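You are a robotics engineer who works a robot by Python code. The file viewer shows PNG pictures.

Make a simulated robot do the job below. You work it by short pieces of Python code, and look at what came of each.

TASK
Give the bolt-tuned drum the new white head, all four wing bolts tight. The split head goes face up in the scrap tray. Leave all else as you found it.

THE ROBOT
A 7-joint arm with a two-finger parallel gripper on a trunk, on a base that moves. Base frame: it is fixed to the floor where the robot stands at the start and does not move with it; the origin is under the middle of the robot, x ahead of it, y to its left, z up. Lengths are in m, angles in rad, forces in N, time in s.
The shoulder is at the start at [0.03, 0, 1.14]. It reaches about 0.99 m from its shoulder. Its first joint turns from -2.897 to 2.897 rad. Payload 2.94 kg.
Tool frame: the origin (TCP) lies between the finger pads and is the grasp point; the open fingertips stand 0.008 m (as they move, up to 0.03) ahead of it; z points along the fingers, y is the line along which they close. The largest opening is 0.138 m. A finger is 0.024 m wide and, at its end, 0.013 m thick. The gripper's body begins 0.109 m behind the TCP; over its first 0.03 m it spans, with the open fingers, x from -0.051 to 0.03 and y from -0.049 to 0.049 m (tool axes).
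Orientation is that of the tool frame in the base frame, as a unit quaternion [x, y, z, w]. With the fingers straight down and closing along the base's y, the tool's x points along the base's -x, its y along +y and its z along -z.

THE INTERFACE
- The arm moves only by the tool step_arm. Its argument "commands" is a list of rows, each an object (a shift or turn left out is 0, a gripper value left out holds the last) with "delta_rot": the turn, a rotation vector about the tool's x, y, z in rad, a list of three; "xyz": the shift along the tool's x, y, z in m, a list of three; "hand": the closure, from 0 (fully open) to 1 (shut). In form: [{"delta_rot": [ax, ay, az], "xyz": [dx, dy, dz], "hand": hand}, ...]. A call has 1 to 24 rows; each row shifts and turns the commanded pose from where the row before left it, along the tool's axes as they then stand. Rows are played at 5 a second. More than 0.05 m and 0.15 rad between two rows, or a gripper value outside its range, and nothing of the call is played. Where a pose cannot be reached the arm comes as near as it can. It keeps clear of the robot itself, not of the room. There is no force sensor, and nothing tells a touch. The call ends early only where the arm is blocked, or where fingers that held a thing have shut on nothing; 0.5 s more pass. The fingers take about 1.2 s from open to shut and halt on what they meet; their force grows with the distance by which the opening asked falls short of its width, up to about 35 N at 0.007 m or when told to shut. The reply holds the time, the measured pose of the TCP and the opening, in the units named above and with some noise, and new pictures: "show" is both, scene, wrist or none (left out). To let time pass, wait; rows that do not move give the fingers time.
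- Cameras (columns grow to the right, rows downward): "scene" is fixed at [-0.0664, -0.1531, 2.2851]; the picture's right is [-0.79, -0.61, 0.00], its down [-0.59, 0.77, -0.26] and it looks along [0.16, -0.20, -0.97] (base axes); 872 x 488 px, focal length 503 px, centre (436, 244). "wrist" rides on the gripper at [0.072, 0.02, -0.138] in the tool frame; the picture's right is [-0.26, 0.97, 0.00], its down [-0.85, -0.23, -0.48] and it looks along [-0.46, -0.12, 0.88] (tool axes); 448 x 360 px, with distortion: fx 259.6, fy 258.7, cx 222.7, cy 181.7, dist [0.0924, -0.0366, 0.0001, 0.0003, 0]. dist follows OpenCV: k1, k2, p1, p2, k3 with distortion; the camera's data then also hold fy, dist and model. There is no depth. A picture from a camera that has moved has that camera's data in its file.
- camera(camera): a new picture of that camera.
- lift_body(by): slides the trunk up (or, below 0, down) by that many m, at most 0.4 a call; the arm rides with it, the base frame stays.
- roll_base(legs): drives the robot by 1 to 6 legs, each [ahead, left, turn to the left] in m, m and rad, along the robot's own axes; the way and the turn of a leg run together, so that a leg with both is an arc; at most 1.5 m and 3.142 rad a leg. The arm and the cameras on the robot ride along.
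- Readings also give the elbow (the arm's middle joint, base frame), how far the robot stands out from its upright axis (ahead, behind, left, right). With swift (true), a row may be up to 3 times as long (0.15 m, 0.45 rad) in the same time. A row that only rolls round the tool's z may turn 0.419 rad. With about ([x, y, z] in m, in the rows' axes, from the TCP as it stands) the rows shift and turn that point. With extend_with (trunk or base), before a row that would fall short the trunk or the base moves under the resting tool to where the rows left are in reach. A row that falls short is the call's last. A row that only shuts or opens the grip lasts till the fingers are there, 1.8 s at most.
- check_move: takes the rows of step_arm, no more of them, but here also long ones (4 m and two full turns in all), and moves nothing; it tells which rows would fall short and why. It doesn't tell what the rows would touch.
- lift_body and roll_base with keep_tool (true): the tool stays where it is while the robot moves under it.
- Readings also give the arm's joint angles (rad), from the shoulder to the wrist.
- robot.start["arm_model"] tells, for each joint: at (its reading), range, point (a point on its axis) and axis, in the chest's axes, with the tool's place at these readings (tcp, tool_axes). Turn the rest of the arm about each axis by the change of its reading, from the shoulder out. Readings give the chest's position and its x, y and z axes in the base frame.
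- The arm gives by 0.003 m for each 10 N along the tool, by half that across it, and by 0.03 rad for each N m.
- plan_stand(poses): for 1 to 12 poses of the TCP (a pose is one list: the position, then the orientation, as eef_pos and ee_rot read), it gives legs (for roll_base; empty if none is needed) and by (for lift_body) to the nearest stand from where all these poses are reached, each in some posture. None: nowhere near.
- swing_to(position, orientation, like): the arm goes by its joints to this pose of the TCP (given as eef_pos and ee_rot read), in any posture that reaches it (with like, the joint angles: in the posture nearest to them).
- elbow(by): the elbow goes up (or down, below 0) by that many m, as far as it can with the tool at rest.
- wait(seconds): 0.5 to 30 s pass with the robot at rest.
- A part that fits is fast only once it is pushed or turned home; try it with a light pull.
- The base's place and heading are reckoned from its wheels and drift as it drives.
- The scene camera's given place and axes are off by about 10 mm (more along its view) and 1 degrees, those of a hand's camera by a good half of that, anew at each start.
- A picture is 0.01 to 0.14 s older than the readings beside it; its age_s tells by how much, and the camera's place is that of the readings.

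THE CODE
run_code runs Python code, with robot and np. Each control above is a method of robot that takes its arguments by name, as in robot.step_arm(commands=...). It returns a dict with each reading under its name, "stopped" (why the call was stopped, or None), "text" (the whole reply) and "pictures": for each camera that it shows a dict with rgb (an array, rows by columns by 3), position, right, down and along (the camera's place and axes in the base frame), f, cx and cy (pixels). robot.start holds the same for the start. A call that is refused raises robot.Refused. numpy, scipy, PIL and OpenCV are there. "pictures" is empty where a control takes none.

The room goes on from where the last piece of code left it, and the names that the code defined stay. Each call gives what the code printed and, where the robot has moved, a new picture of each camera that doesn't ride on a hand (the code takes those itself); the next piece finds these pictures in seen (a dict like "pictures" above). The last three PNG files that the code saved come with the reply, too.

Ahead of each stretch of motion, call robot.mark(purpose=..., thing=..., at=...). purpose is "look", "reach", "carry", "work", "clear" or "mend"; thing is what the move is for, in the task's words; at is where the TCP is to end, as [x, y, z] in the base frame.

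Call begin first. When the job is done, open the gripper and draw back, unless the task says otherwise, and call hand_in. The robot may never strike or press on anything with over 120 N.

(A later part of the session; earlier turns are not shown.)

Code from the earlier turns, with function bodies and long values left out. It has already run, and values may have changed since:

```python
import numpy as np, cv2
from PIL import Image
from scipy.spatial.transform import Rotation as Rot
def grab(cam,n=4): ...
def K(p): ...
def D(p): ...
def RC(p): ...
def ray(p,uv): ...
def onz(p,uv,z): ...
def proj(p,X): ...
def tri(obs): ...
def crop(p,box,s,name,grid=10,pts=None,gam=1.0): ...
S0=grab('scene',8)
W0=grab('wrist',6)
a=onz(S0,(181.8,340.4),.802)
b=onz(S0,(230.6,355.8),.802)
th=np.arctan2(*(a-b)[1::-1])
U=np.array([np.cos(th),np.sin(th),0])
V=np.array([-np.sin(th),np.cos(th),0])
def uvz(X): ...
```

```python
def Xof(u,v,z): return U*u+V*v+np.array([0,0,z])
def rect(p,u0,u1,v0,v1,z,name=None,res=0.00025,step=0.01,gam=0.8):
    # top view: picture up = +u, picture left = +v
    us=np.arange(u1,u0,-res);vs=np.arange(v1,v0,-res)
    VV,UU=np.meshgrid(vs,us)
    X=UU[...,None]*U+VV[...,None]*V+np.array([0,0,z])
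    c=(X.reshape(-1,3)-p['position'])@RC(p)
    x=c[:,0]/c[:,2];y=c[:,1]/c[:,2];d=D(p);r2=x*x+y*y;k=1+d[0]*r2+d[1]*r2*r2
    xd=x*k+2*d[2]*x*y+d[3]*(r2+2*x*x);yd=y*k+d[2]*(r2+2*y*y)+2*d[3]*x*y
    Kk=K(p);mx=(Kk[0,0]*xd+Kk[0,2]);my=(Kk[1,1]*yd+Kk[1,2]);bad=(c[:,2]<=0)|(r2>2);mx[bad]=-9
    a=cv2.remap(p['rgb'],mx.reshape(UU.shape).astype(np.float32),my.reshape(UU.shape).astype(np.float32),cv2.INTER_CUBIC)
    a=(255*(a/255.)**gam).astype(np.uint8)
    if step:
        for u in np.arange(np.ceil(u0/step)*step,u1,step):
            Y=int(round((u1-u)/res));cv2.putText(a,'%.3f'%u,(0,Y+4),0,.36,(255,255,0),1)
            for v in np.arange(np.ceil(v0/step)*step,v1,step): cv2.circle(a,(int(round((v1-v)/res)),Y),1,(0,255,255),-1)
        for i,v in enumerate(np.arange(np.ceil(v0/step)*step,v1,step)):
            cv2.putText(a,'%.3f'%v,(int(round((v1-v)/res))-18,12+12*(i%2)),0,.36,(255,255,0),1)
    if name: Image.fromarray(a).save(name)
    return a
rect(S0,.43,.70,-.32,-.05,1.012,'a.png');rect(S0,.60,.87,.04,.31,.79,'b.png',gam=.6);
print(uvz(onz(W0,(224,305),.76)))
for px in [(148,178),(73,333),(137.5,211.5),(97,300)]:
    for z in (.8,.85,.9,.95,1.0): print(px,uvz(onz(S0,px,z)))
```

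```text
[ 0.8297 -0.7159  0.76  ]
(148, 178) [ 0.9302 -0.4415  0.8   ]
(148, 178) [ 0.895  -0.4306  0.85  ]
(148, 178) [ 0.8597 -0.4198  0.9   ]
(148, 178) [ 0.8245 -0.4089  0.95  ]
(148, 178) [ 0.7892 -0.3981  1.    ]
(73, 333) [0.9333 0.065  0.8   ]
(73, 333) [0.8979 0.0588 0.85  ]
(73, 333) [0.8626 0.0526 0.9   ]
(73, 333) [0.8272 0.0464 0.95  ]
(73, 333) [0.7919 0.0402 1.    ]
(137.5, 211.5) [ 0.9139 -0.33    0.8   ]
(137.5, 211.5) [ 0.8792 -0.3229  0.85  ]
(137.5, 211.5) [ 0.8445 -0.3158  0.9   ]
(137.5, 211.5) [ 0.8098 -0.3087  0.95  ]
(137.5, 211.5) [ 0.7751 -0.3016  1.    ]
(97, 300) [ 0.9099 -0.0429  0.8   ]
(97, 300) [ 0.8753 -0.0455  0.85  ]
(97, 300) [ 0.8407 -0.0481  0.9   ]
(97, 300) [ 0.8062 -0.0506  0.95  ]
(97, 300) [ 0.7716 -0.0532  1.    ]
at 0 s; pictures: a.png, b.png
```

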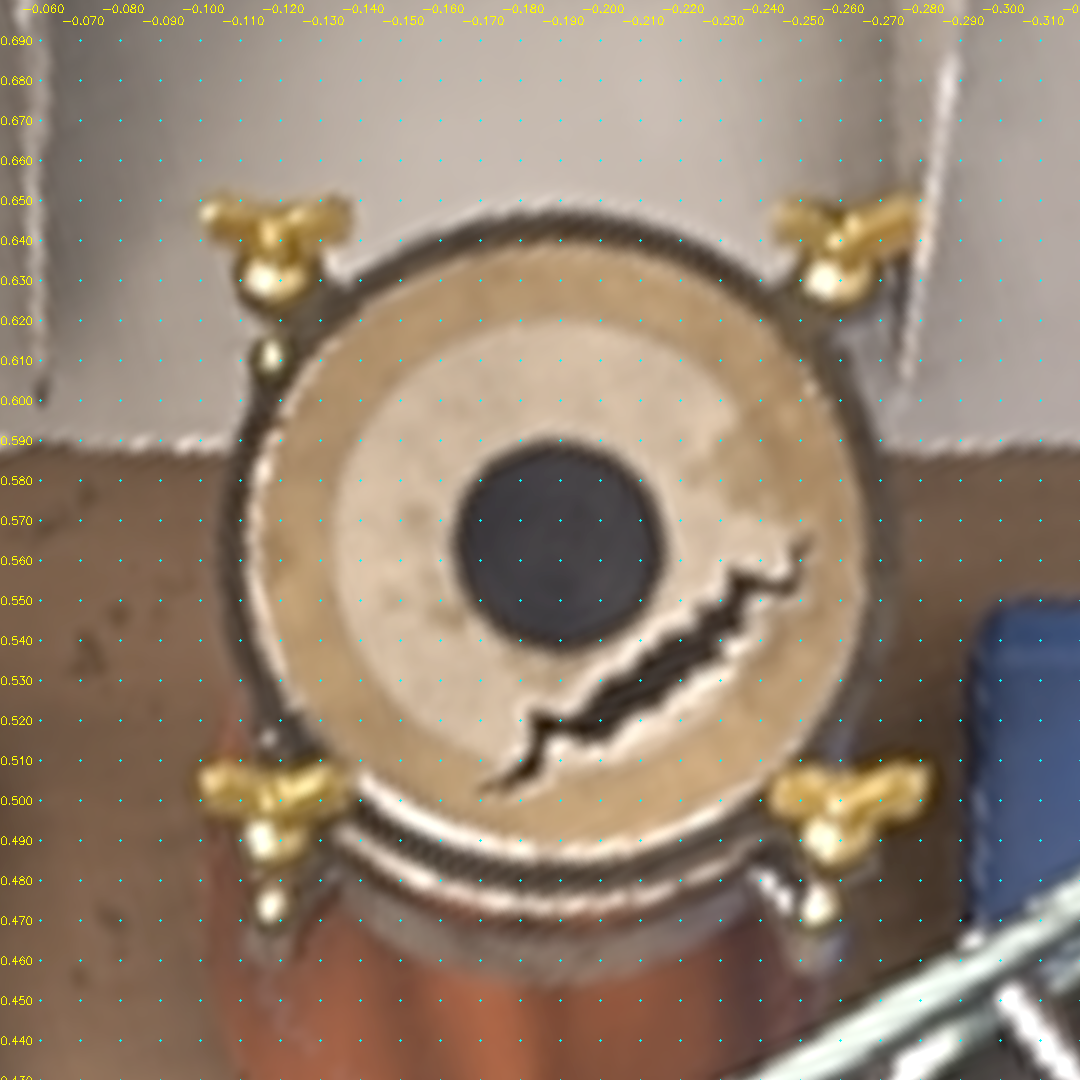

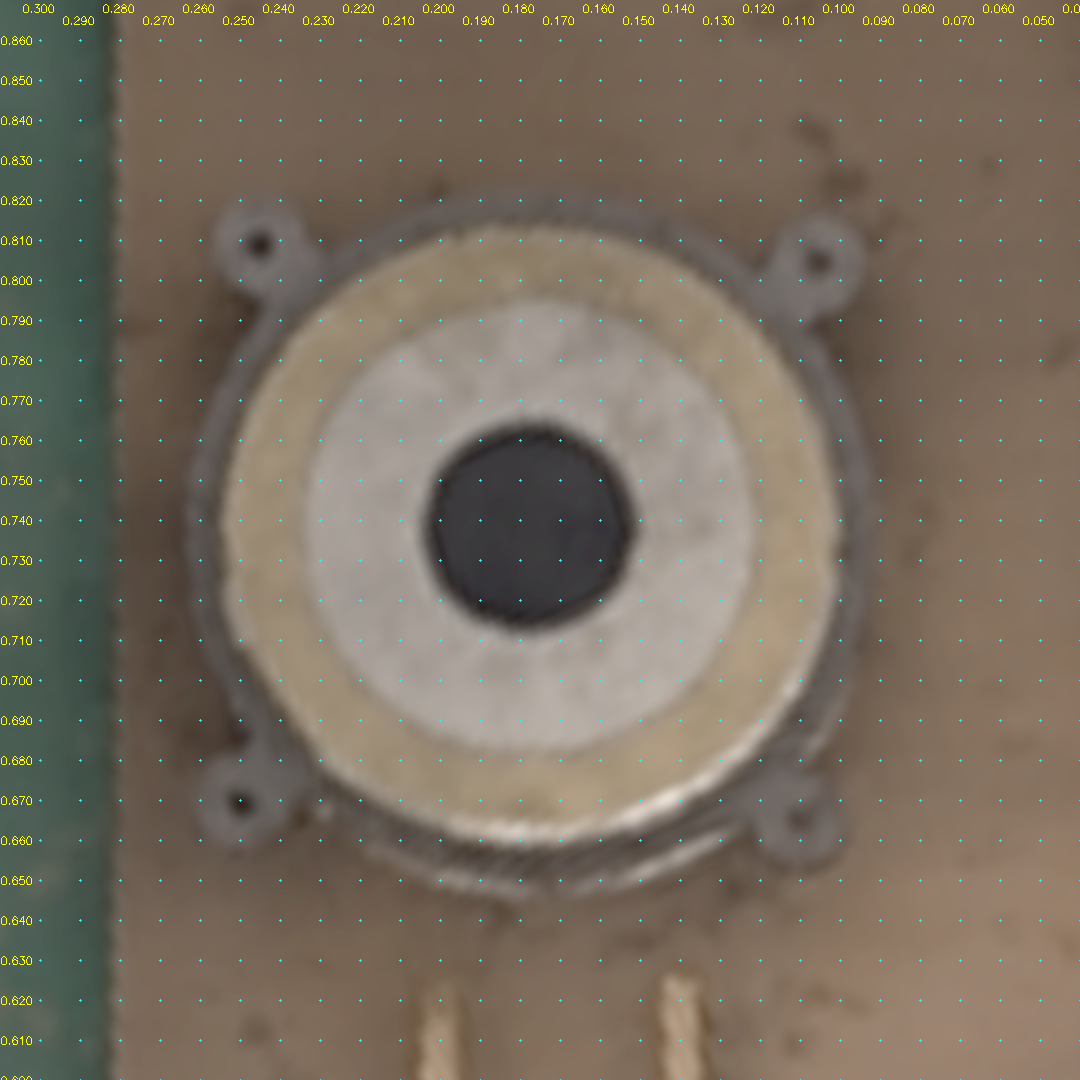

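```python
last=robot.start
def pose(r=None):
    r=r or last
    return np.array(r['eef_pos']),Rot.from_quat(r['ee_rot']).as_matrix()
p0,R0=pose()
print('cam in tool',R0.T@(W0['position']-p0)); print(R0.T@RC(W0))
pts=[p0+R0@np.array([sx*.012,sy*.069,z]) for sx in(1,-1) for sy in(1,-1) for z in (.008,-.02)]
crop(W0,(0,100,448,360),3,'a.png',grid=20,pts=proj(W0,pts))
crop(W0,(310,110,410,250),9,'b.png',grid=10,pts=proj(W0,pts),gam=.7)
def Rdown(a):
    # a: direction (rad, base frame) of the tool's y
    y=np.array([np.cos(a),np.sin(a),0]);z=np.array([0,0,-1.]);return np.stack([np.cross(y,z),y,z],1)
def rel(pa,Ra,pb,Rb): return {'xyz':(Ra.T@(pb-pa)).tolist(),'delta_rot':Rot.from_matrix(Ra.T@Rb).as_rotvec().tolist()}
pA=Xof(.49,-.258,1.055)
rows=[rel(p0,R0,pA,Rdown(th))]
print(robot.check_move(commands=rows)['text'])
for tot in (4.0,4.3,4.6,5.0):
    print(tot,robot.check_move(commands=rows+[{'delta_rot':[0,0,-tot/12]}]*12)['text'])
for tot in (1.9,2.3,2.7,3.14):
    print(tot,robot.check_move(commands=rows+[{'delta_rot':[0,0,tot/8]}]*8)['text'])
```

```text
cam in tool [ 0.0719  0.0184 -0.1381]
[[-0.2608 -0.8491 -0.4594]
 [ 0.9654 -0.2296 -0.1237]
 [-0.0005 -0.4757  0.8796]]
every row is in reach
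4.0 every row is in reach
4.3 every row is in reach
4.6 every row is in reach
5.0 would fall short: row 13 (row 13: joint 6, 7 at its end (1 is at the shoulder); short by 0.001 m and 0.052 rad; another posture of the arm reaches the last pose; with extend_with the robot looks for a place from which the rows are in reach)
1.9 every row is in reach
2.3 every row is in reach
2.7 every row is in reach
3.14 would fall short: row 9 (row 9: joint 6, 7 at its end (1 is at the shoulder); short by 0.001 m and 0.349 rad; another posture of the arm reaches the last pose; with extend_with the robot looks for a place from which the rows are in reach)
at 0 s; pictures: scene, a.png, b.png
```

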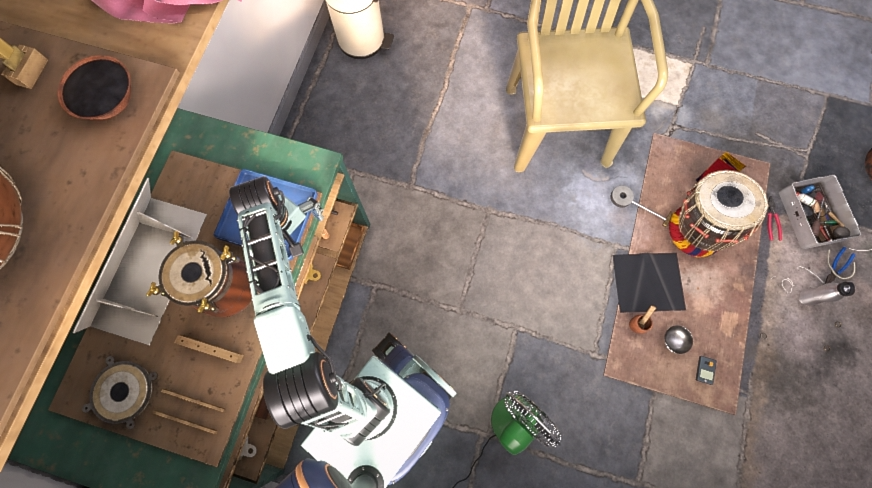

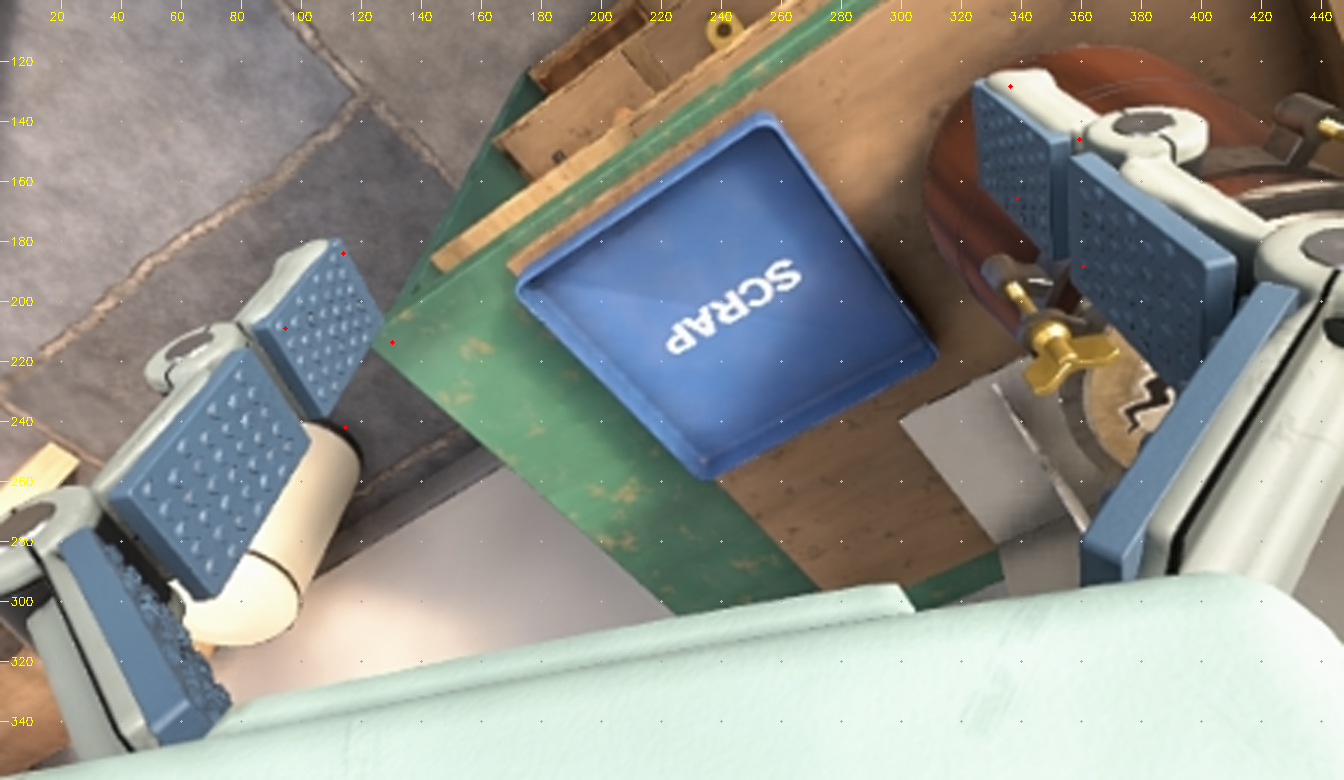

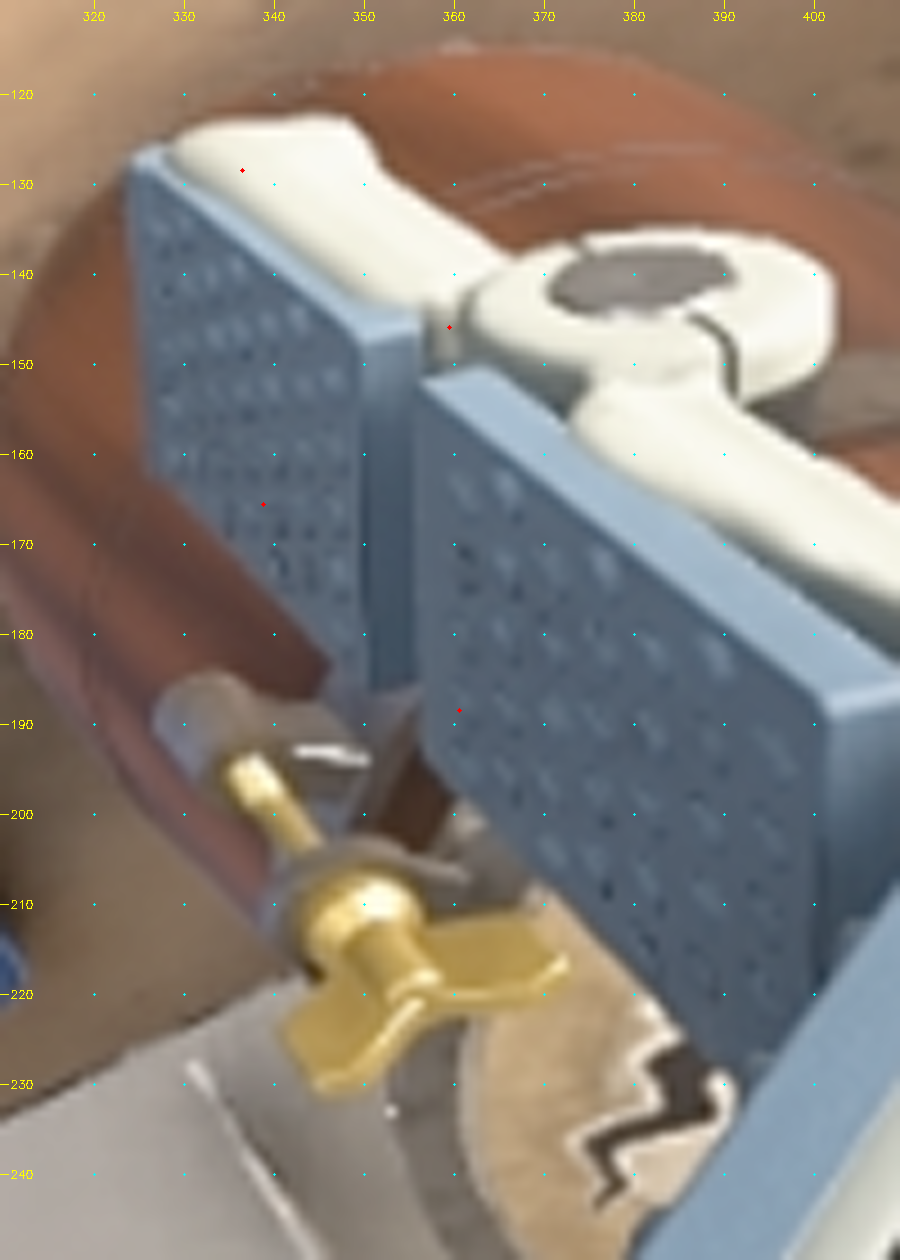

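```python
TC=R0.T@(W0['position']-p0); RCn=R0.T@RC(W0)
uu,ss,vv=np.linalg.svd(RCn);RCn=uu@vv
def toolpose(p):
    uu,ss,vv=np.linalg.svd(RC(p));R=(uu@vv)@RCn.T
    return np.array(p['position'])-R@TC,R
cmd={'p':p0.copy(),'R':R0.copy(),'a':np.pi/2,'h':0.0}
def yaw(R): return np.arctan2(R[1,1]+R[0,0]*-1, R[0,1]+R[1,0])
def wrap(a): return (a+np.pi)%(2*np.pi)-np.pi
def report(r,tag=''):
    p,R=pose(r)
    e=Rot.from_matrix(cmd['R'].T@R).as_rotvec()
    print(tag,'t=%.1f'%r['time_s'],'uvz',uvz(p),'err(mm)',np.round(uvz(p-cmd['p'])*1e3,1),'a=%.1f'%np.degrees(cmd['a']-th),'roterr',e,'grip',r['grip_width'],'q',r['joint angles'],'STOP:'+str(r['stopped']) if r['stopped'] else '')
def mkrows(ps):
    rows=[];p,R=cmd['p'],cmd['R']
    for (pb,Rb,ab,hb) in ps:
        row=rel(p,R,pb,Rb)
        row['xyz']=[0.0 if abs(x)<1e-7 else x for x in row['xyz']];row['delta_rot']=[0.0 if abs(x)<1e-7 else x for x in row['delta_rot']]
        if hb is not None: row['hand']=float(hb)
        rows.append(row);p,R=pb,Rb
    return rows
def play(ps,tag='',**kw):
    global last
    for i in range(0,len(ps),24):
        c=ps[i:i+24]
        r=robot.step_arm(commands=mkrows(c),**kw);last=r
        cmd['p'],cmd['R'],cmd['a']=c[-1][0].copy(),c[-1][1].copy(),c[-1][2]
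        for x in c:
            if x[3] is not None: cmd['h']=x[3]
        report(r,tag)
        if r['stopped']:
            print(r['text']); raise RuntimeError('stopped')
    return r
def path(wps,a=None,h=None,vmax=0.04,wmax=0.14,R=None,blend=0.02,ramp=2.0,aspan=(0,1),hspan=(0,1)):
    # a smooth path through way points with rounded corners; yaw and grip change on the way
    P=[cmd['p']]+[np.array(w,float) for w in wps];pts=[P[0]]
    for i in range(1,len(P)-1):
        d0=P[i]-P[i-1];d1=P[i+1]-P[i];l0=np.linalg.norm(d0);l1=np.linalg.norm(d1)
        A=P[i]-d0/l0*min(blend,l0/2);B=P[i]+d1/l1*min(blend,l1/2)
        pts+=[(1-t)**2*A+2*t*(1-t)*P[i]+t*t*B for t in np.linspace(0,1,12)]
    pts=np.array(pts+[P[-1]]);s=np.r_[0,np.cumsum(np.linalg.norm(np.diff(pts,axis=0),axis=1))];L=max(s[-1],1e-9)
    a0=cmd['a'];a1=a0 if a is None else a
    T0=Rot.from_matrix(Rdown(a0).T@cmd['R']).as_rotvec()
    T1=np.zeros(3) if R is None else Rot.from_matrix(Rdown(a1).T@R).as_rotvec()
    n0=max(L/vmax,np.hypot(abs(a1-a0),np.linalg.norm(T1-T0))/wmax/(aspan[1]-aspan[0]),1e-6)
    for n in range(1,200):
        w=np.array([min(1,(i+1)/(ramp+1),(n-i)/(ramp+1)) for i in range(n)])
        if w.sum()>=n0: break
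    f=np.cumsum(w)/w.sum();out=[]
    for x in f:
        p=np.array([np.interp(x*L,s,pts[:,k]) for k in range(3)])
        fa=np.clip((x-aspan[0])/(aspan[1]-aspan[0]),0,1);fh=np.clip((x-hspan[0])/(hspan[1]-hspan[0]),0,1)
        aa=a0+(a1-a0)*fa
        out.append((p,Rdown(aa)@Rot.from_rotvec(T0+(T1-T0)*fa).as_matrix(),aa,None if h is None else cmd['h']+(h-cmd['h'])*fh))
    return out
def H(w): return 1-w/0.138
tgt=Xof(.491,-.259,1.105)
robot.mark(purpose='reach',thing='near right wing bolt',at=Xof(.491,-.259,1.055).tolist())
ps=path([Xof(.45,-.275,1.14),tgt],a=th,h=H(.04));print(len(ps))
play(ps)
W1=grab('wrist',6);print(toolpose(W1))
crop(W1,(0,0,448,360),3,'a.png',grid=20)
```

```text
11
 t=2.7 uvz [ 0.489  -0.258   1.1045] err(mm) [-2.   1.  -0.5] a=0.0 roterr [-0.0033  0.0023  0.0028] grip 0.0408 q [-0.176, 0.456, -0.428, 1.461, 0.194, 1.265, 0.935] 
(array([ 0.5515, -0.067 ,  1.1066]), array([[-0.3544,  0.9351,  0.0014],
       [ 0.9351,  0.3544,  0.0013],
       [ 0.0007,  0.0018, -1.    ]]))
at 3 s; pictures: scene, a.png
```

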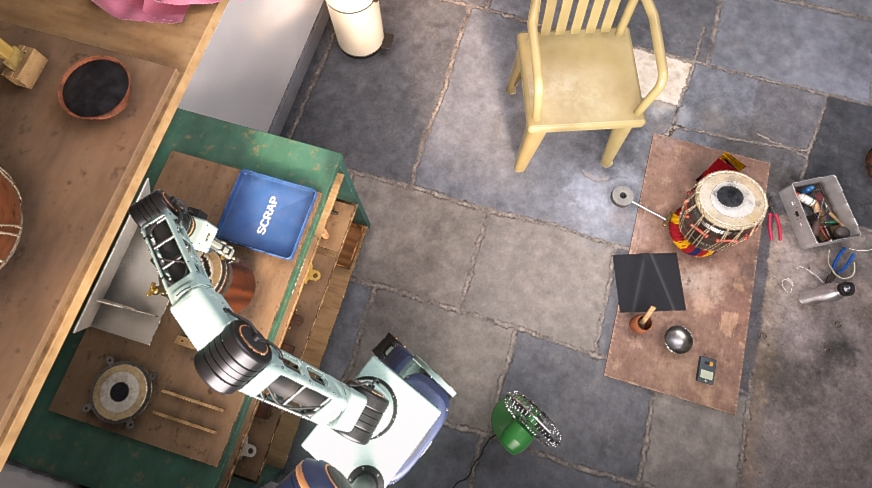

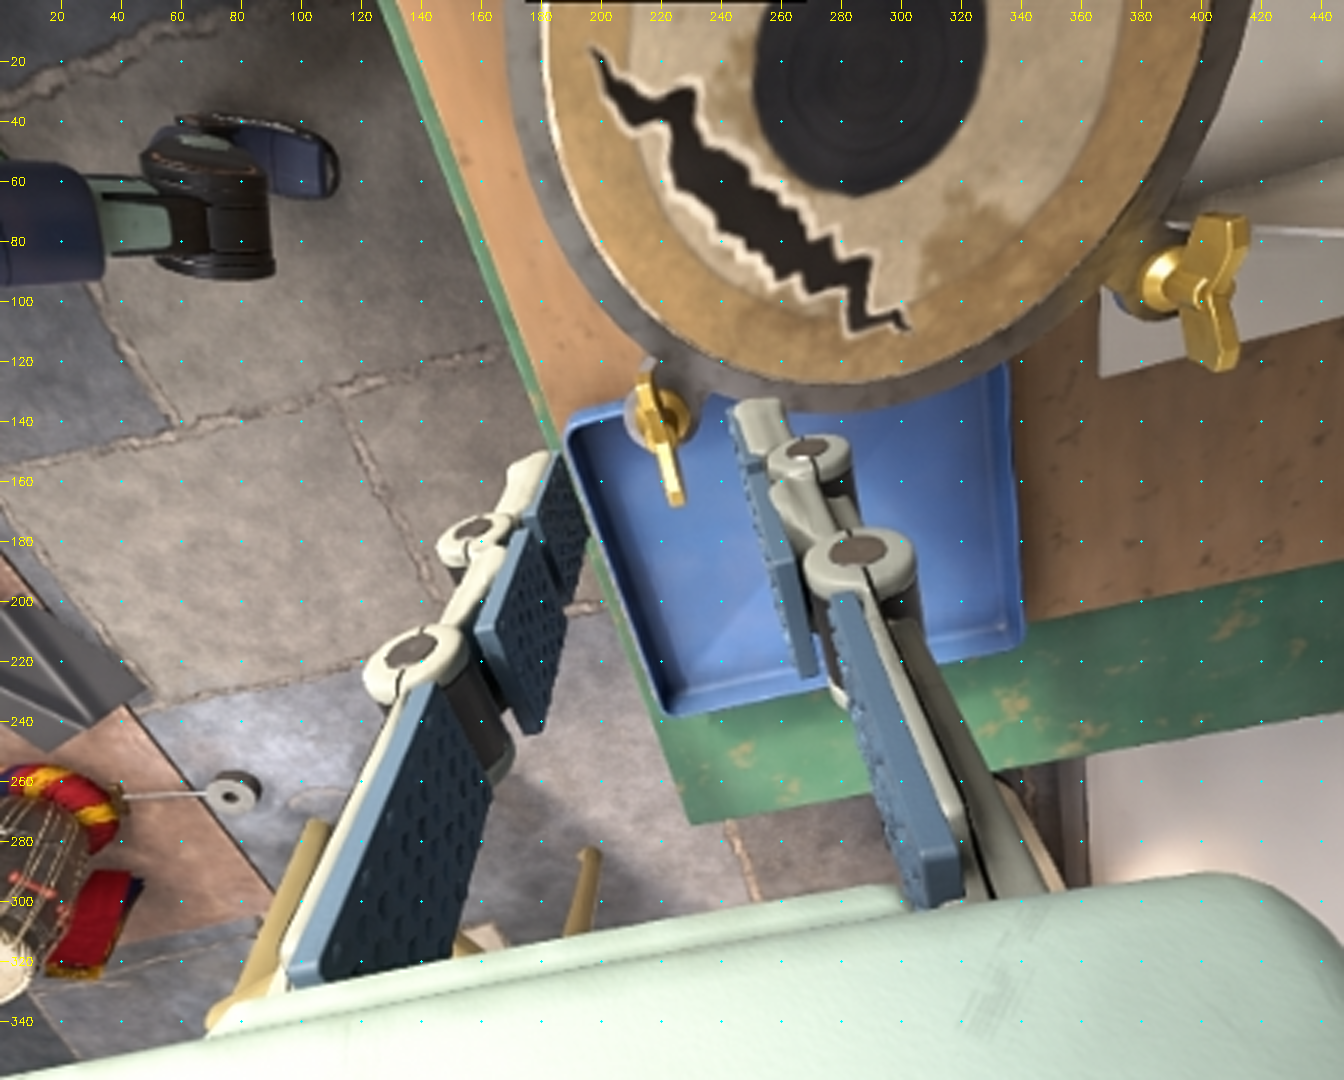

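```python
for i in range(6):
    r=robot.camera(camera='wrist');p,R=toolpose(r['pictures']['wrist']);print(uvz(p),Rot.from_matrix(cmd['R'].T@R).as_rotvec())
print(r.keys(),r['text']);print(last['text'])
W1=grab('wrist',6);S1=grab('scene',6)
crop(W1,(165,100,315,220),9,'a.png',grid=10)
crop(W1,(340,50,440,140),12,'b.png',grid=10)
crop(S1,(190,140,380,320),7,'c.png',grid=10)
```

```text
[ 0.4911 -0.2596  1.1066] [-0.0018  0.0007  0.0032]
[ 0.4911 -0.2596  1.1066] [-0.0018  0.0007  0.0032]
[ 0.4911 -0.2596  1.1066] [-0.0018  0.0007  0.0032]
[ 0.4911 -0.2596  1.1066] [-0.0018  0.0007  0.0032]
[ 0.4911 -0.2596  1.1066] [-0.0018  0.0007  0.0032]
[ 0.4911 -0.2596  1.1066] [-0.0018  0.0007  0.0032]
dict_keys(['stopped', 'text', 'taken', 'pictures']) taken
time_s: 2.7
eef_pos: [0.5489, -0.0662, 1.1045]
ee_rot: [0.568, 0.823, 0.002, 0.0]
grip_width: 0.0408
joint angles: [-0.176, 0.456, -0.428, 1.461, 0.194, 1.265, 0.935]
elbow: [0.2164, 0.0202, 1.4484]
joints allow a turn about the tool's z of: [2.618, -4.189]
trunk travel left (down, up): [-0.36, 0.094]
robot x, y, heading: [-0.0034, -0.0025, -0.001]
stands out: [0.604, 0.283, 0.283, 0.283]
chest position: [0.0001, -0.0002, 1.1398]
chest axes: [[1.0, 0.0, 0.0001], [0.0, 1.0, 0.0], [-0.0001, 0.0, 1.0]]
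at 3 s; pictures: a.png, b.png, c.png
```

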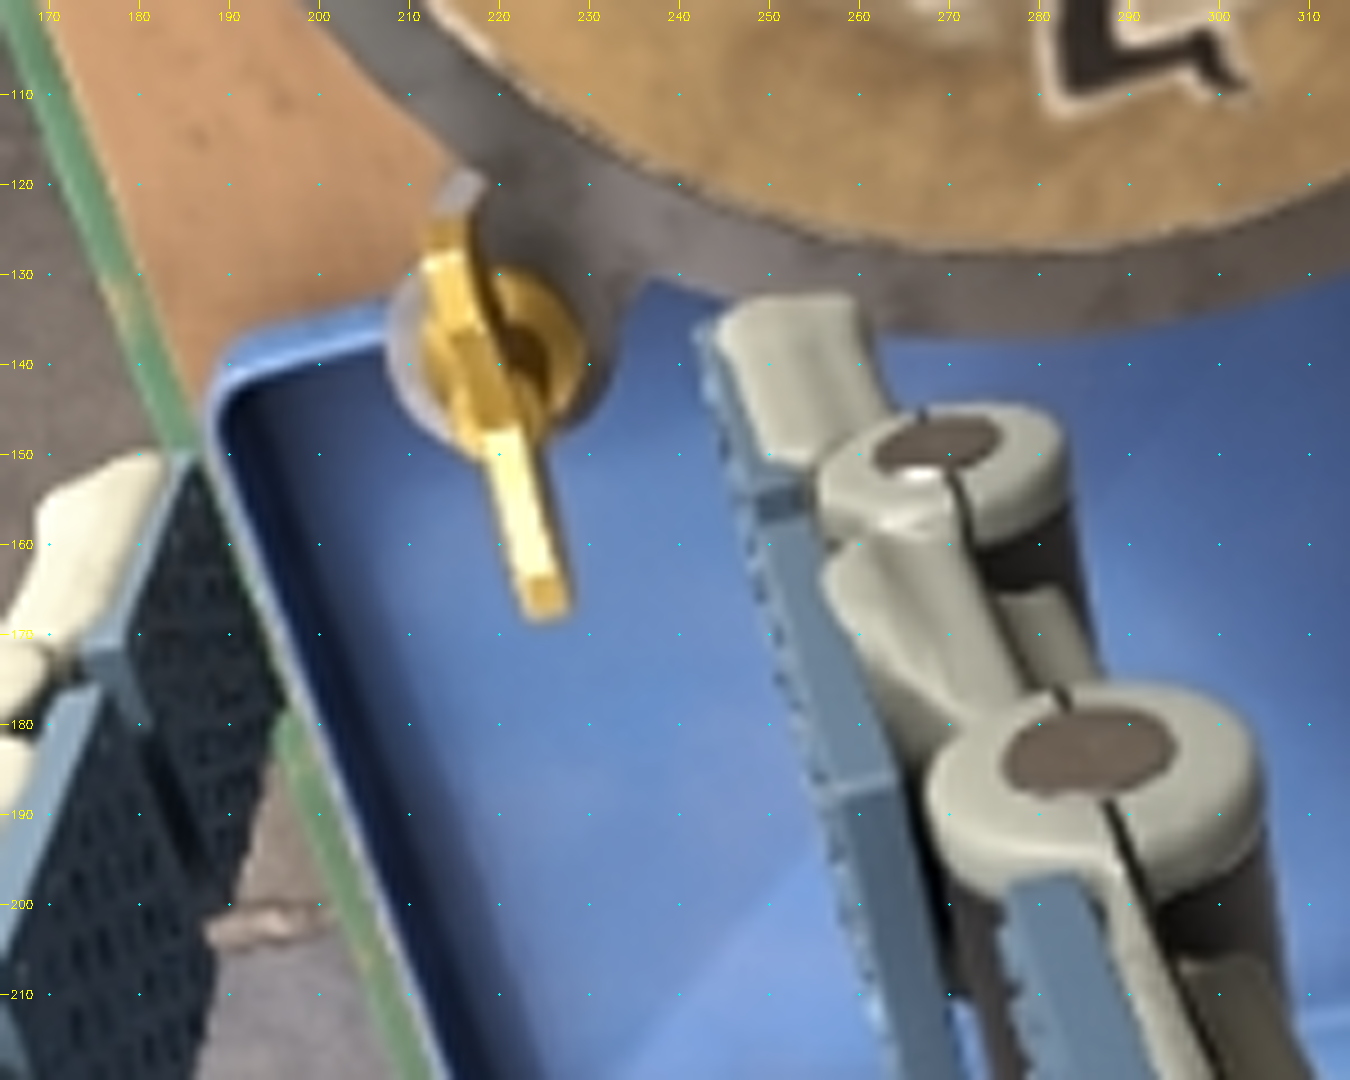

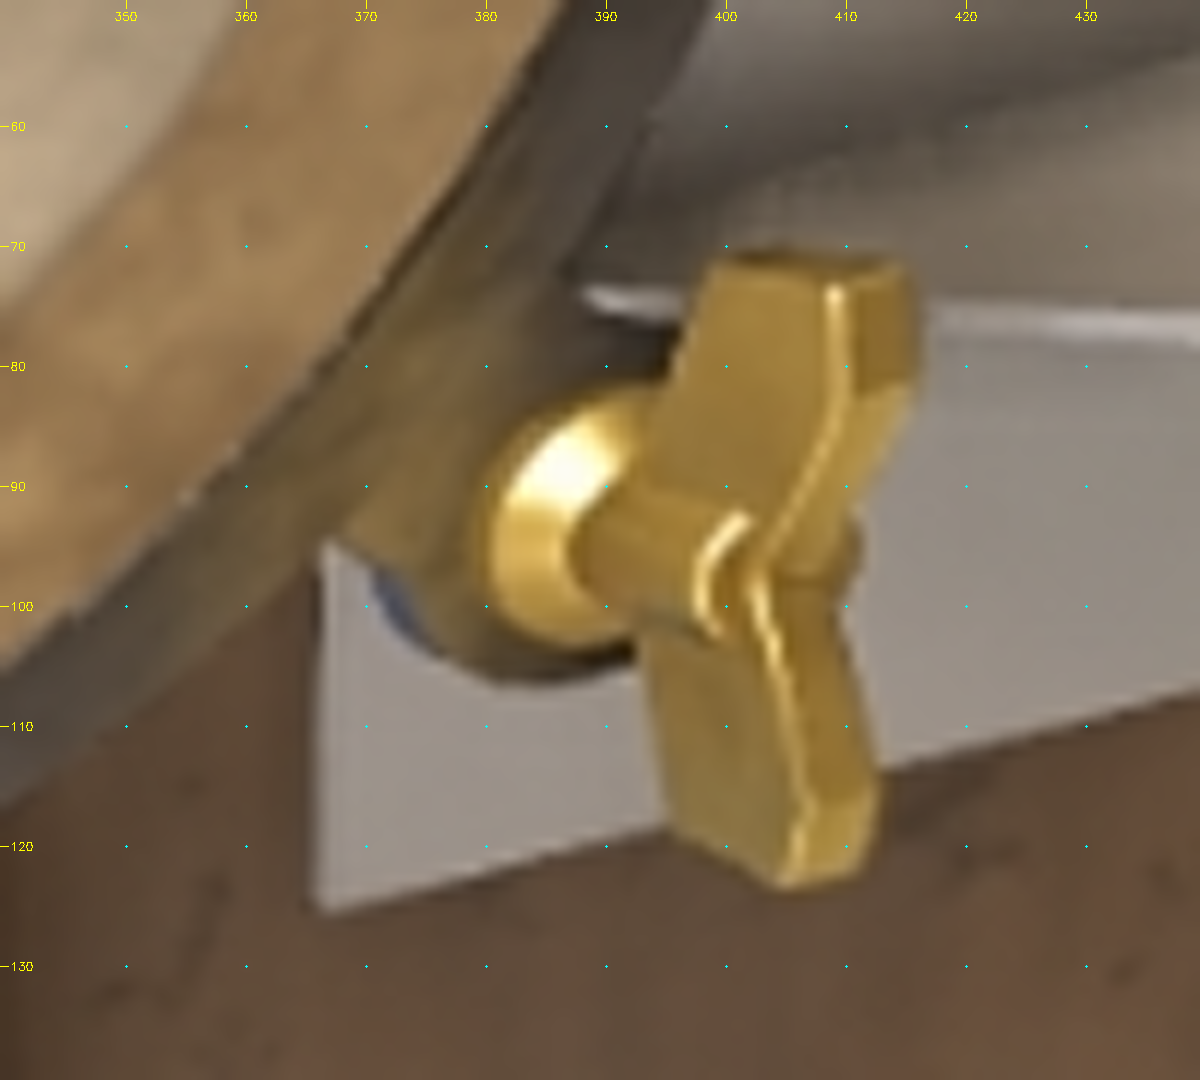

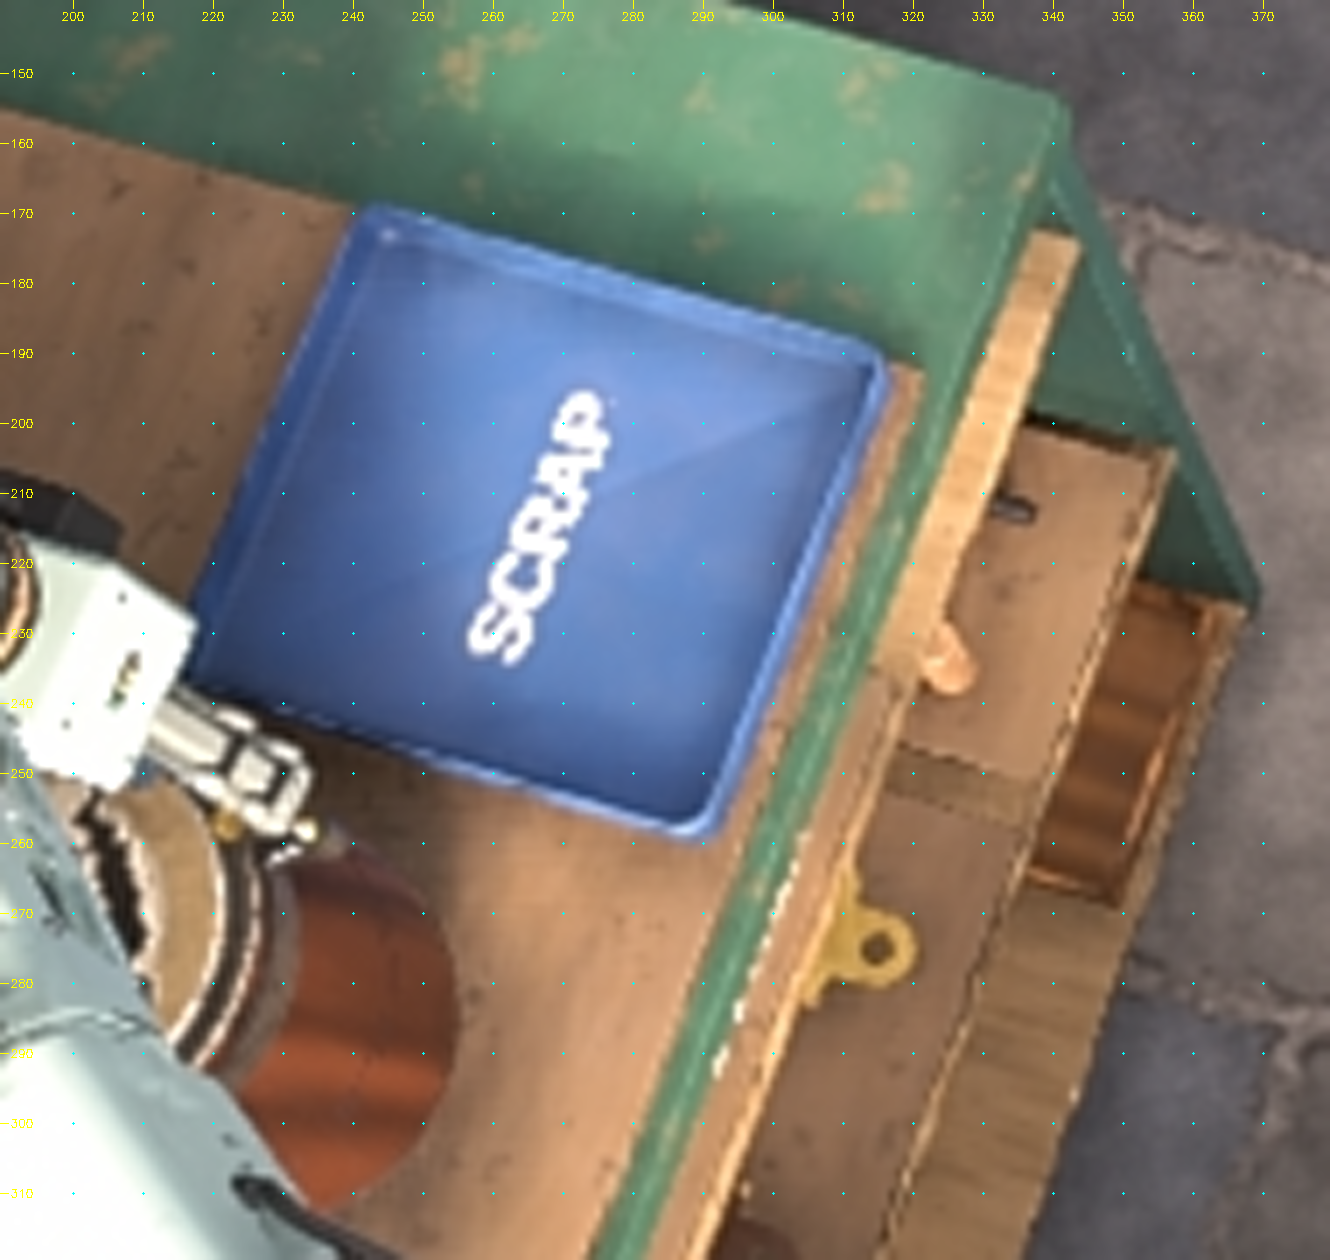

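```python
TC=np.array([0.0724,0.0196,-0.138])
def tiles(items,name,half=12,s=12,cols=4,gam=.8):
    T=[]
    for lab,p,(u,v) in items:
        n=2*half*s
        M=np.array([[1/s,0,u-half],[0,1/s,v-half]])
        a=cv2.warpAffine(p['rgb'],M,(n,n),flags=cv2.INTER_CUBIC|cv2.WARP_INVERSE_MAP);a=(255*(a/255.)**gam).astype(np.uint8)
        for k in range(-half+2,half,2):
            cv2.circle(a,(n//2+k*s,n//2),1,(0,255,255),-1);cv2.circle(a,(n//2,n//2+k*s),1,(0,255,255),-1)
        cv2.circle(a,(n//2,n//2),2,(255,0,0),-1);cv2.putText(a,'%s %.1f,%.1f'%(lab,u,v),(3,14),0,.45,(0,255,0),1);a[:,-2:]=0;a[-2:]=0;T.append(a)
    while len(T)%cols:T.append(np.zeros_like(T[0]))
    Image.fromarray(np.vstack([np.hstack(T[i:i+cols]) for i in range(0,len(T),cols)])).save(name)
tiles([('dL',W1,(157.5,175.7)),('dR',W1,(268.7,149.5)),('pL',W1,(136.3,216.7)),('pR',W1,(285.7,183)),('tL',W1,(186.3,150.3)),('tR',W1,(242,136.3)),('tL-',W1,(196,178)),('dL',W0,(63,215)),('dR',W0,(381,140.5)),('tL',W0,(112.5,179.3)),('tR',W0,(323.8,127.5)),('tL-',W0,(128,205.5)),('tR-',W0,(326,161.5))],'a.png')
F={'notchA':[(W0,(356.5,220.3)),(W1,(220.3,147)),(S0,(224.3,253.3))],
'sp1':[(W0,(376.5,242.5)),(W1,(302.5,109.3)),(S0,(200.3,249.3))],
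'sp2':[(W0,(374.8,236.7)),(W1,(284,108.3)),(S0,(201,256.3))],
'sp3':[(W1,(197,16.5)),(S0,(210.2,285.5))],
'stand':[(W0,(299.5,239.7)),(W1,(366,125.5)),(S0,(206.3,214))],
'bench':[(W0,(124,216)),(W1,(230,274.5)),(S0,(341,153))],
'disc':[(W1,(77,265)),(S0,(622,196))],
'notchD':[(W1,(406,98)),(S0,(174.3,237.7))],
'h1':[(S0,(230.6,355.8)),(W0,(437.6,55.6))],'h2':[(S0,(214.3,350.7)),(W0,(445.8,81.6))]}
tiles([(k,p,uv) for k in F for p,uv in F[k]],'b.png',half=10,s=11,cols=6)
```

```text
at 3 s; pictures: a.png, b.png
```

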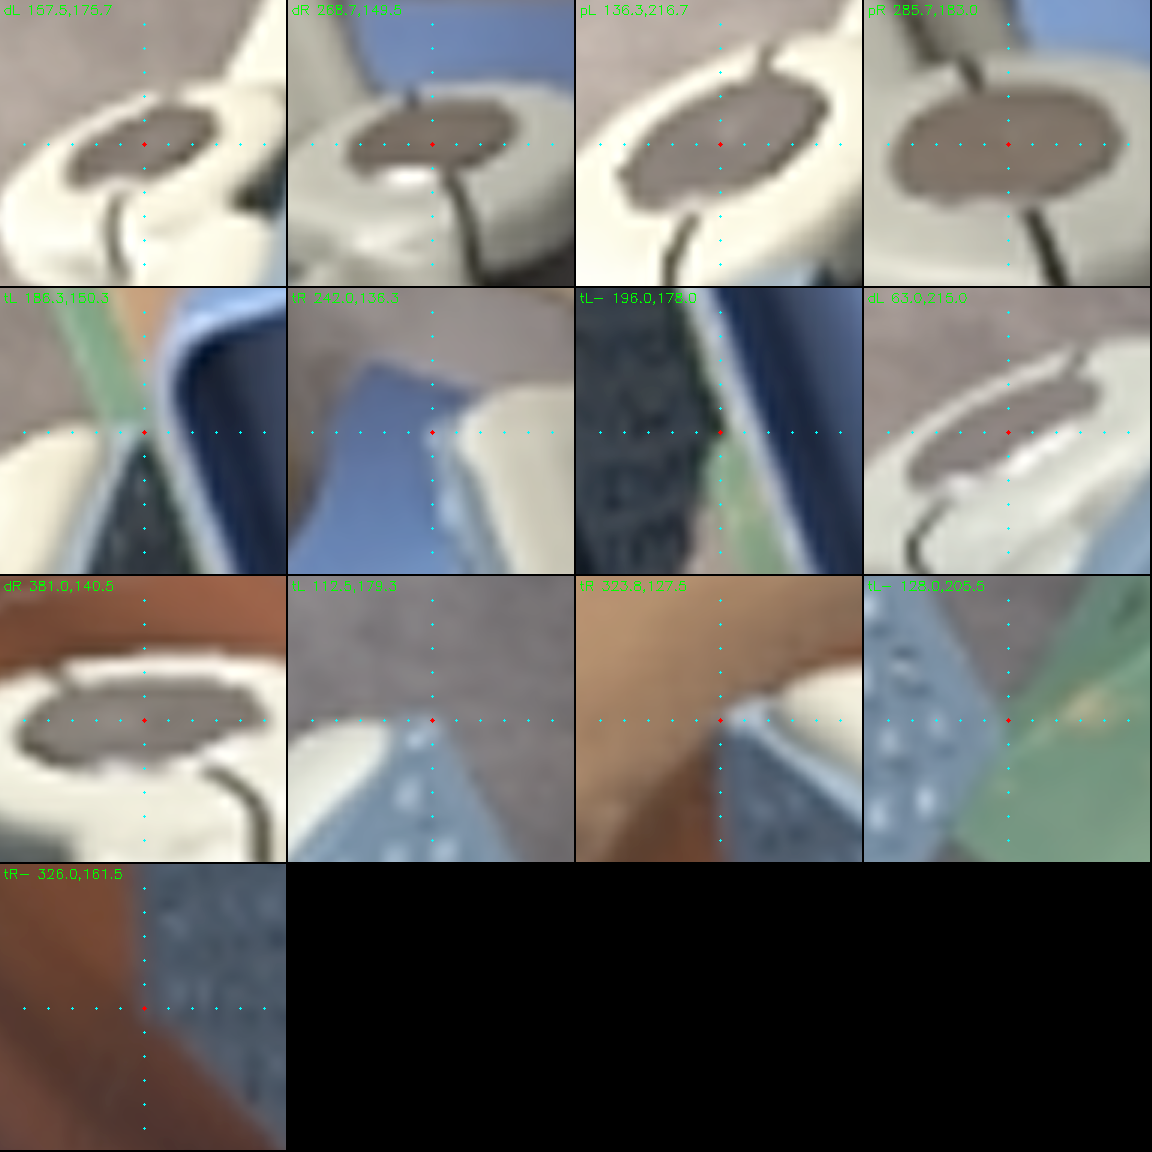

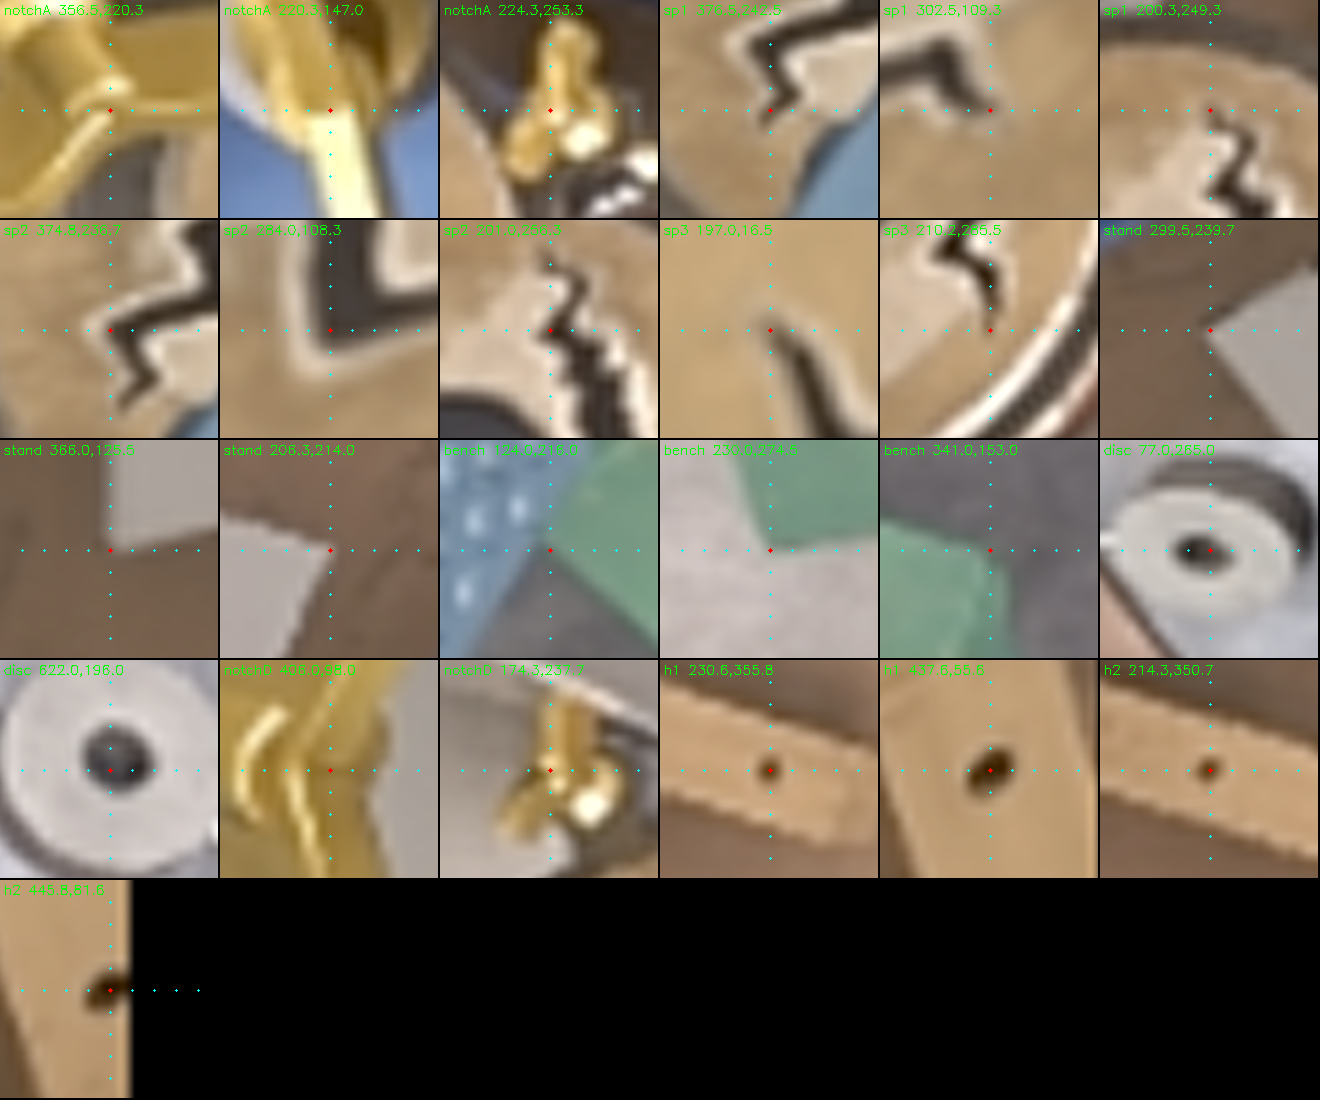

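```python
from scipy.optimize import least_squares
F['sp1'][0]=(W0,(376.0,243.7));F['disc']=[(W1,(76.2,265.3)),(S0,(622.6,195.2))];F['notchA'][0]=(W0,(356.4,220.6));F['bench'][0]=(W0,(123.4,215.6))
# finger pairs: name, left px, right px, priors {index:(value,sigma)} on (x,|y|,z)
FP=[('d1',(157.4,175.8),(268.7,148.8),{0:(.013,.002)}),('p1',(136.5,216.6),(285.5,183.0),{0:(.013,.002)}),
('t1',(186.1,150.2),(242,136.3),{0:(.0115,.001),1:(.0204,.0015)}),('t1-',(196,178),None,{}),
('d0',(62.5,214.8),(380.8,140.6),{0:(.013,.002)}),('t0',(112.8,179.6),(323.8,127.5),{0:(.0115,.001),1:(.069,.0015),2:(.008,.0015)}),('t0-',(128,206),(325.8,161.8),{})]
def camW(c): return TC+c[:3],RCn@Rot.from_rotvec(c[3:6]).as_matrix()
def iswrist(p): return p['rgb'].shape[1]==448
def fix(p,c=None,dp=None):
    if p.get('fixed'): return p
    c=CAL if c is None else c
    q=dict(p);q['fixed']=True
    if iswrist(p):
        t,R=toolpose(p)
        if dp is None: dp=p.get('dp')
        if dp is not None: t=t+dp[:3];R=R@Rot.from_rotvec(dp[3:]).as_matrix()
        tc,Rc=camW(c);q['position']=t+R@tc;M=R@Rc
    else:
        uu,ss,vv=np.linalg.svd(RC(p));q['position']=p['position']+c[6:9];M=uu@vv@Rot.from_rotvec(c[9:12]).as_matrix()
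    q['right'],q['down'],q['along']=M.T
    return q
def toolcam(c=None):
    tc,Rc=camW(CAL if c is None else c);q=dict(W0);q['position']=tc;q['right'],q['down'],q['along']=Rc.T;q['fixed']=True;return q
def BA(verbose=True,sp=.0005,sr=.001):
    global CAL,PT,FPT
    names=list(F);views=[]
    for k in names:
        for p,_ in F[k]:
            if iswrist(p) and not any(p is v for v in views): views.append(p)
    nv=len(views);c0=np.zeros(12)
    X0=[tri(F[k])[0] for k in names];T=toolcam(c0);G0=[]
    for nm,l,r_,pr in FP:
        o,d=ray(T,l);x=-.012 if nm.endswith('-') else .012;X=o+d*(x-o[0])/d[0];X[1]=abs(X[1]);G0.append(X)
    x0=np.r_[c0,np.zeros(6*nv),np.ravel(X0),np.ravel(G0)]
    def un(x): return x[:12],x[12:12+6*nv].reshape(-1,6),x[12+6*nv:12+6*nv+3*len(names)].reshape(-1,3),x[12+6*nv+3*len(names):].reshape(-1,3)
    def res(x,pr_=False):
        c,dp,X,G=un(x);out=[c[:3]/.004,c[3:6]/.008,c[6:9]/.01,c[9:12]/.015,(dp[:,:3]/sp).ravel(),(dp[:,3:]/sr).ravel()]
        fx={id(v):fix(v,c,dp[i]) for i,v in enumerate(views)};sc=fix(S0,c)
        for k,Xk in zip(names,X):
            e=[proj(fx.get(id(p),sc),Xk)[0]-uv for p,uv in F[k]];out+=[a/.4 for a in e]
            if pr_: print(k,uvz(Xk),np.round(e,1).tolist())
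        T=toolcam(c);g={}
        for (nm,l,r_,pr),Gk in zip(FP,G):
            g[nm]=Gk;e=[proj(T,Gk*[1,-1,1])[0]-l]
            if r_ is not None: e.append(proj(T,Gk)[0]-r_)
            out+=[a/.4 for a in e]+[[(Gk[i]-m)/s] for i,(m,s) in pr.items()]
            if nm.endswith('-'): out.append((Gk*[-1,1,1]-g[nm[:-1]])/.0002)
            if nm[0]=='d' and nm!='d1': out.append([(Gk[0]-g['d1'][0])/.0001])
            if nm[0]=='t' and nm not in('t1','t1-') and not nm.endswith('-'): out.append([(Gk[0]-g['t1'][0])/.0002])
            if pr_: print(nm,Gk,np.round(e,1).tolist())
        return np.concatenate(out)
    s=least_squares(res,x0,loss='soft_l1',f_scale=2.,x_scale=.002);c,dp,X,G=un(s.x)
    CAL=c;PT=dict(zip(names,X));FPT={f[0]:g for f,g in zip(FP,G)}
    for v,d in zip(views,dp): v['dp']=d
    sd=np.sqrt(np.diag(np.linalg.inv(s.jac.T@s.jac)))
    if verbose: res(s.x,True)
    print('cal',c,'\nsd',sd[:12]);print('dp',np.round(dp*1e3,1))
    print('sd',{k:np.round(d*1e3,1) for k,d in zip(names,un(sd)[2]) if k[0] in 'nh'})
BA()
t,R=toolpose(W1);print('notch in tool',R.T@(PT['notchA']-t),uvz(t))
```

```text
notchA [ 0.4912 -0.2619  1.053 ] [[-0.2, 0.3], [-0.1, -0.2], [-0.0, -0.1]]
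sp1 [ 0.5624 -0.2547  1.0358] [[-0.1, 0.1], [-0.0, -0.1], [0.0, -0.0]]
sp2 [ 0.5483 -0.2501  1.0359] [[0.8, -0.6], [0.2, 0.1], [3.6, -3.7]]
sp3 [ 0.4989 -0.1735  1.0366] [[0.0, 0.2], [-0.4, 1.2]]
stand [ 0.7169 -0.3851  0.8072] [[0.0, 0.4], [-0.2, -0.3], [0.2, -0.3]]
bench [ 0.4002 -0.703   0.7921] [[-1.0, -0.8], [0.8, 0.2], [-0.9, 0.5]]
disc [-0.6754 -1.1797  0.0584] [[0.0, 0.0], [0.0, 0.0]]
notchD [ 0.6291 -0.2609  1.0539] [[-0.1, -0.0], [-0.4, -0.2]]
h1 [ 0.4616 -0.0171  0.8352] [[0.2, 0.1], [0.1, 0.1]]
h2 [ 0.5115 -0.0161  0.835 ] [[0.1, 0.1], [0.0, 0.1]]
d1 [ 0.0133  0.0335 -0.0066] [[-0.1, -0.1], [-0.0, 0.1]]
p1 [ 0.0138  0.0344 -0.0467] [[0.0, -0.1], [0.0, 0.1]]
t1 [0.0116 0.0204 0.0285] [[0.0, 0.1], [0.0, 0.0]]
t1- [-0.0116  0.0204  0.0285] [[0.0, -0.1]]
d0 [ 0.0133  0.0819 -0.0277] [[0.1, -0.0], [0.1, 0.0]]
t0 [0.0115 0.0685 0.0084] [[-0.1, -0.3], [-0.1, 0.1]]
t0- [-0.0115  0.0684  0.0085] [[-0.0, 0.8], [-0.0, -0.4]]
cal [ 0.0024  0.002  -0.0057 -0.02    0.0104 -0.003   0.0083 -0.0178 -0.0139
  0.0016 -0.013  -0.0154] 
sd [0.0014 0.0007 0.0025 0.0045 0.0031 0.0012 0.0063 0.0068 0.0091 0.0046
 0.0043 0.0032]
dp [[-0.2  0.1  0.3 -0.1 -0.   0.9]
 [ 0.1 -0.1 -0.3 -0.  -0.2 -0.8]]
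sd {'notchA': array([0.6, 1. , 2.4]), 'notchD': array([3.4, 1.3, 5.3]), 'h1': array([1.5, 3.3, 6.1]), 'h2': array([1.7, 3.5, 6.2])}
notch in tool [-0.0018  0.0012  0.0537] [ 0.4899 -0.2601  1.1067]
at 3 s; pictures: none, as the robot has not moved
```

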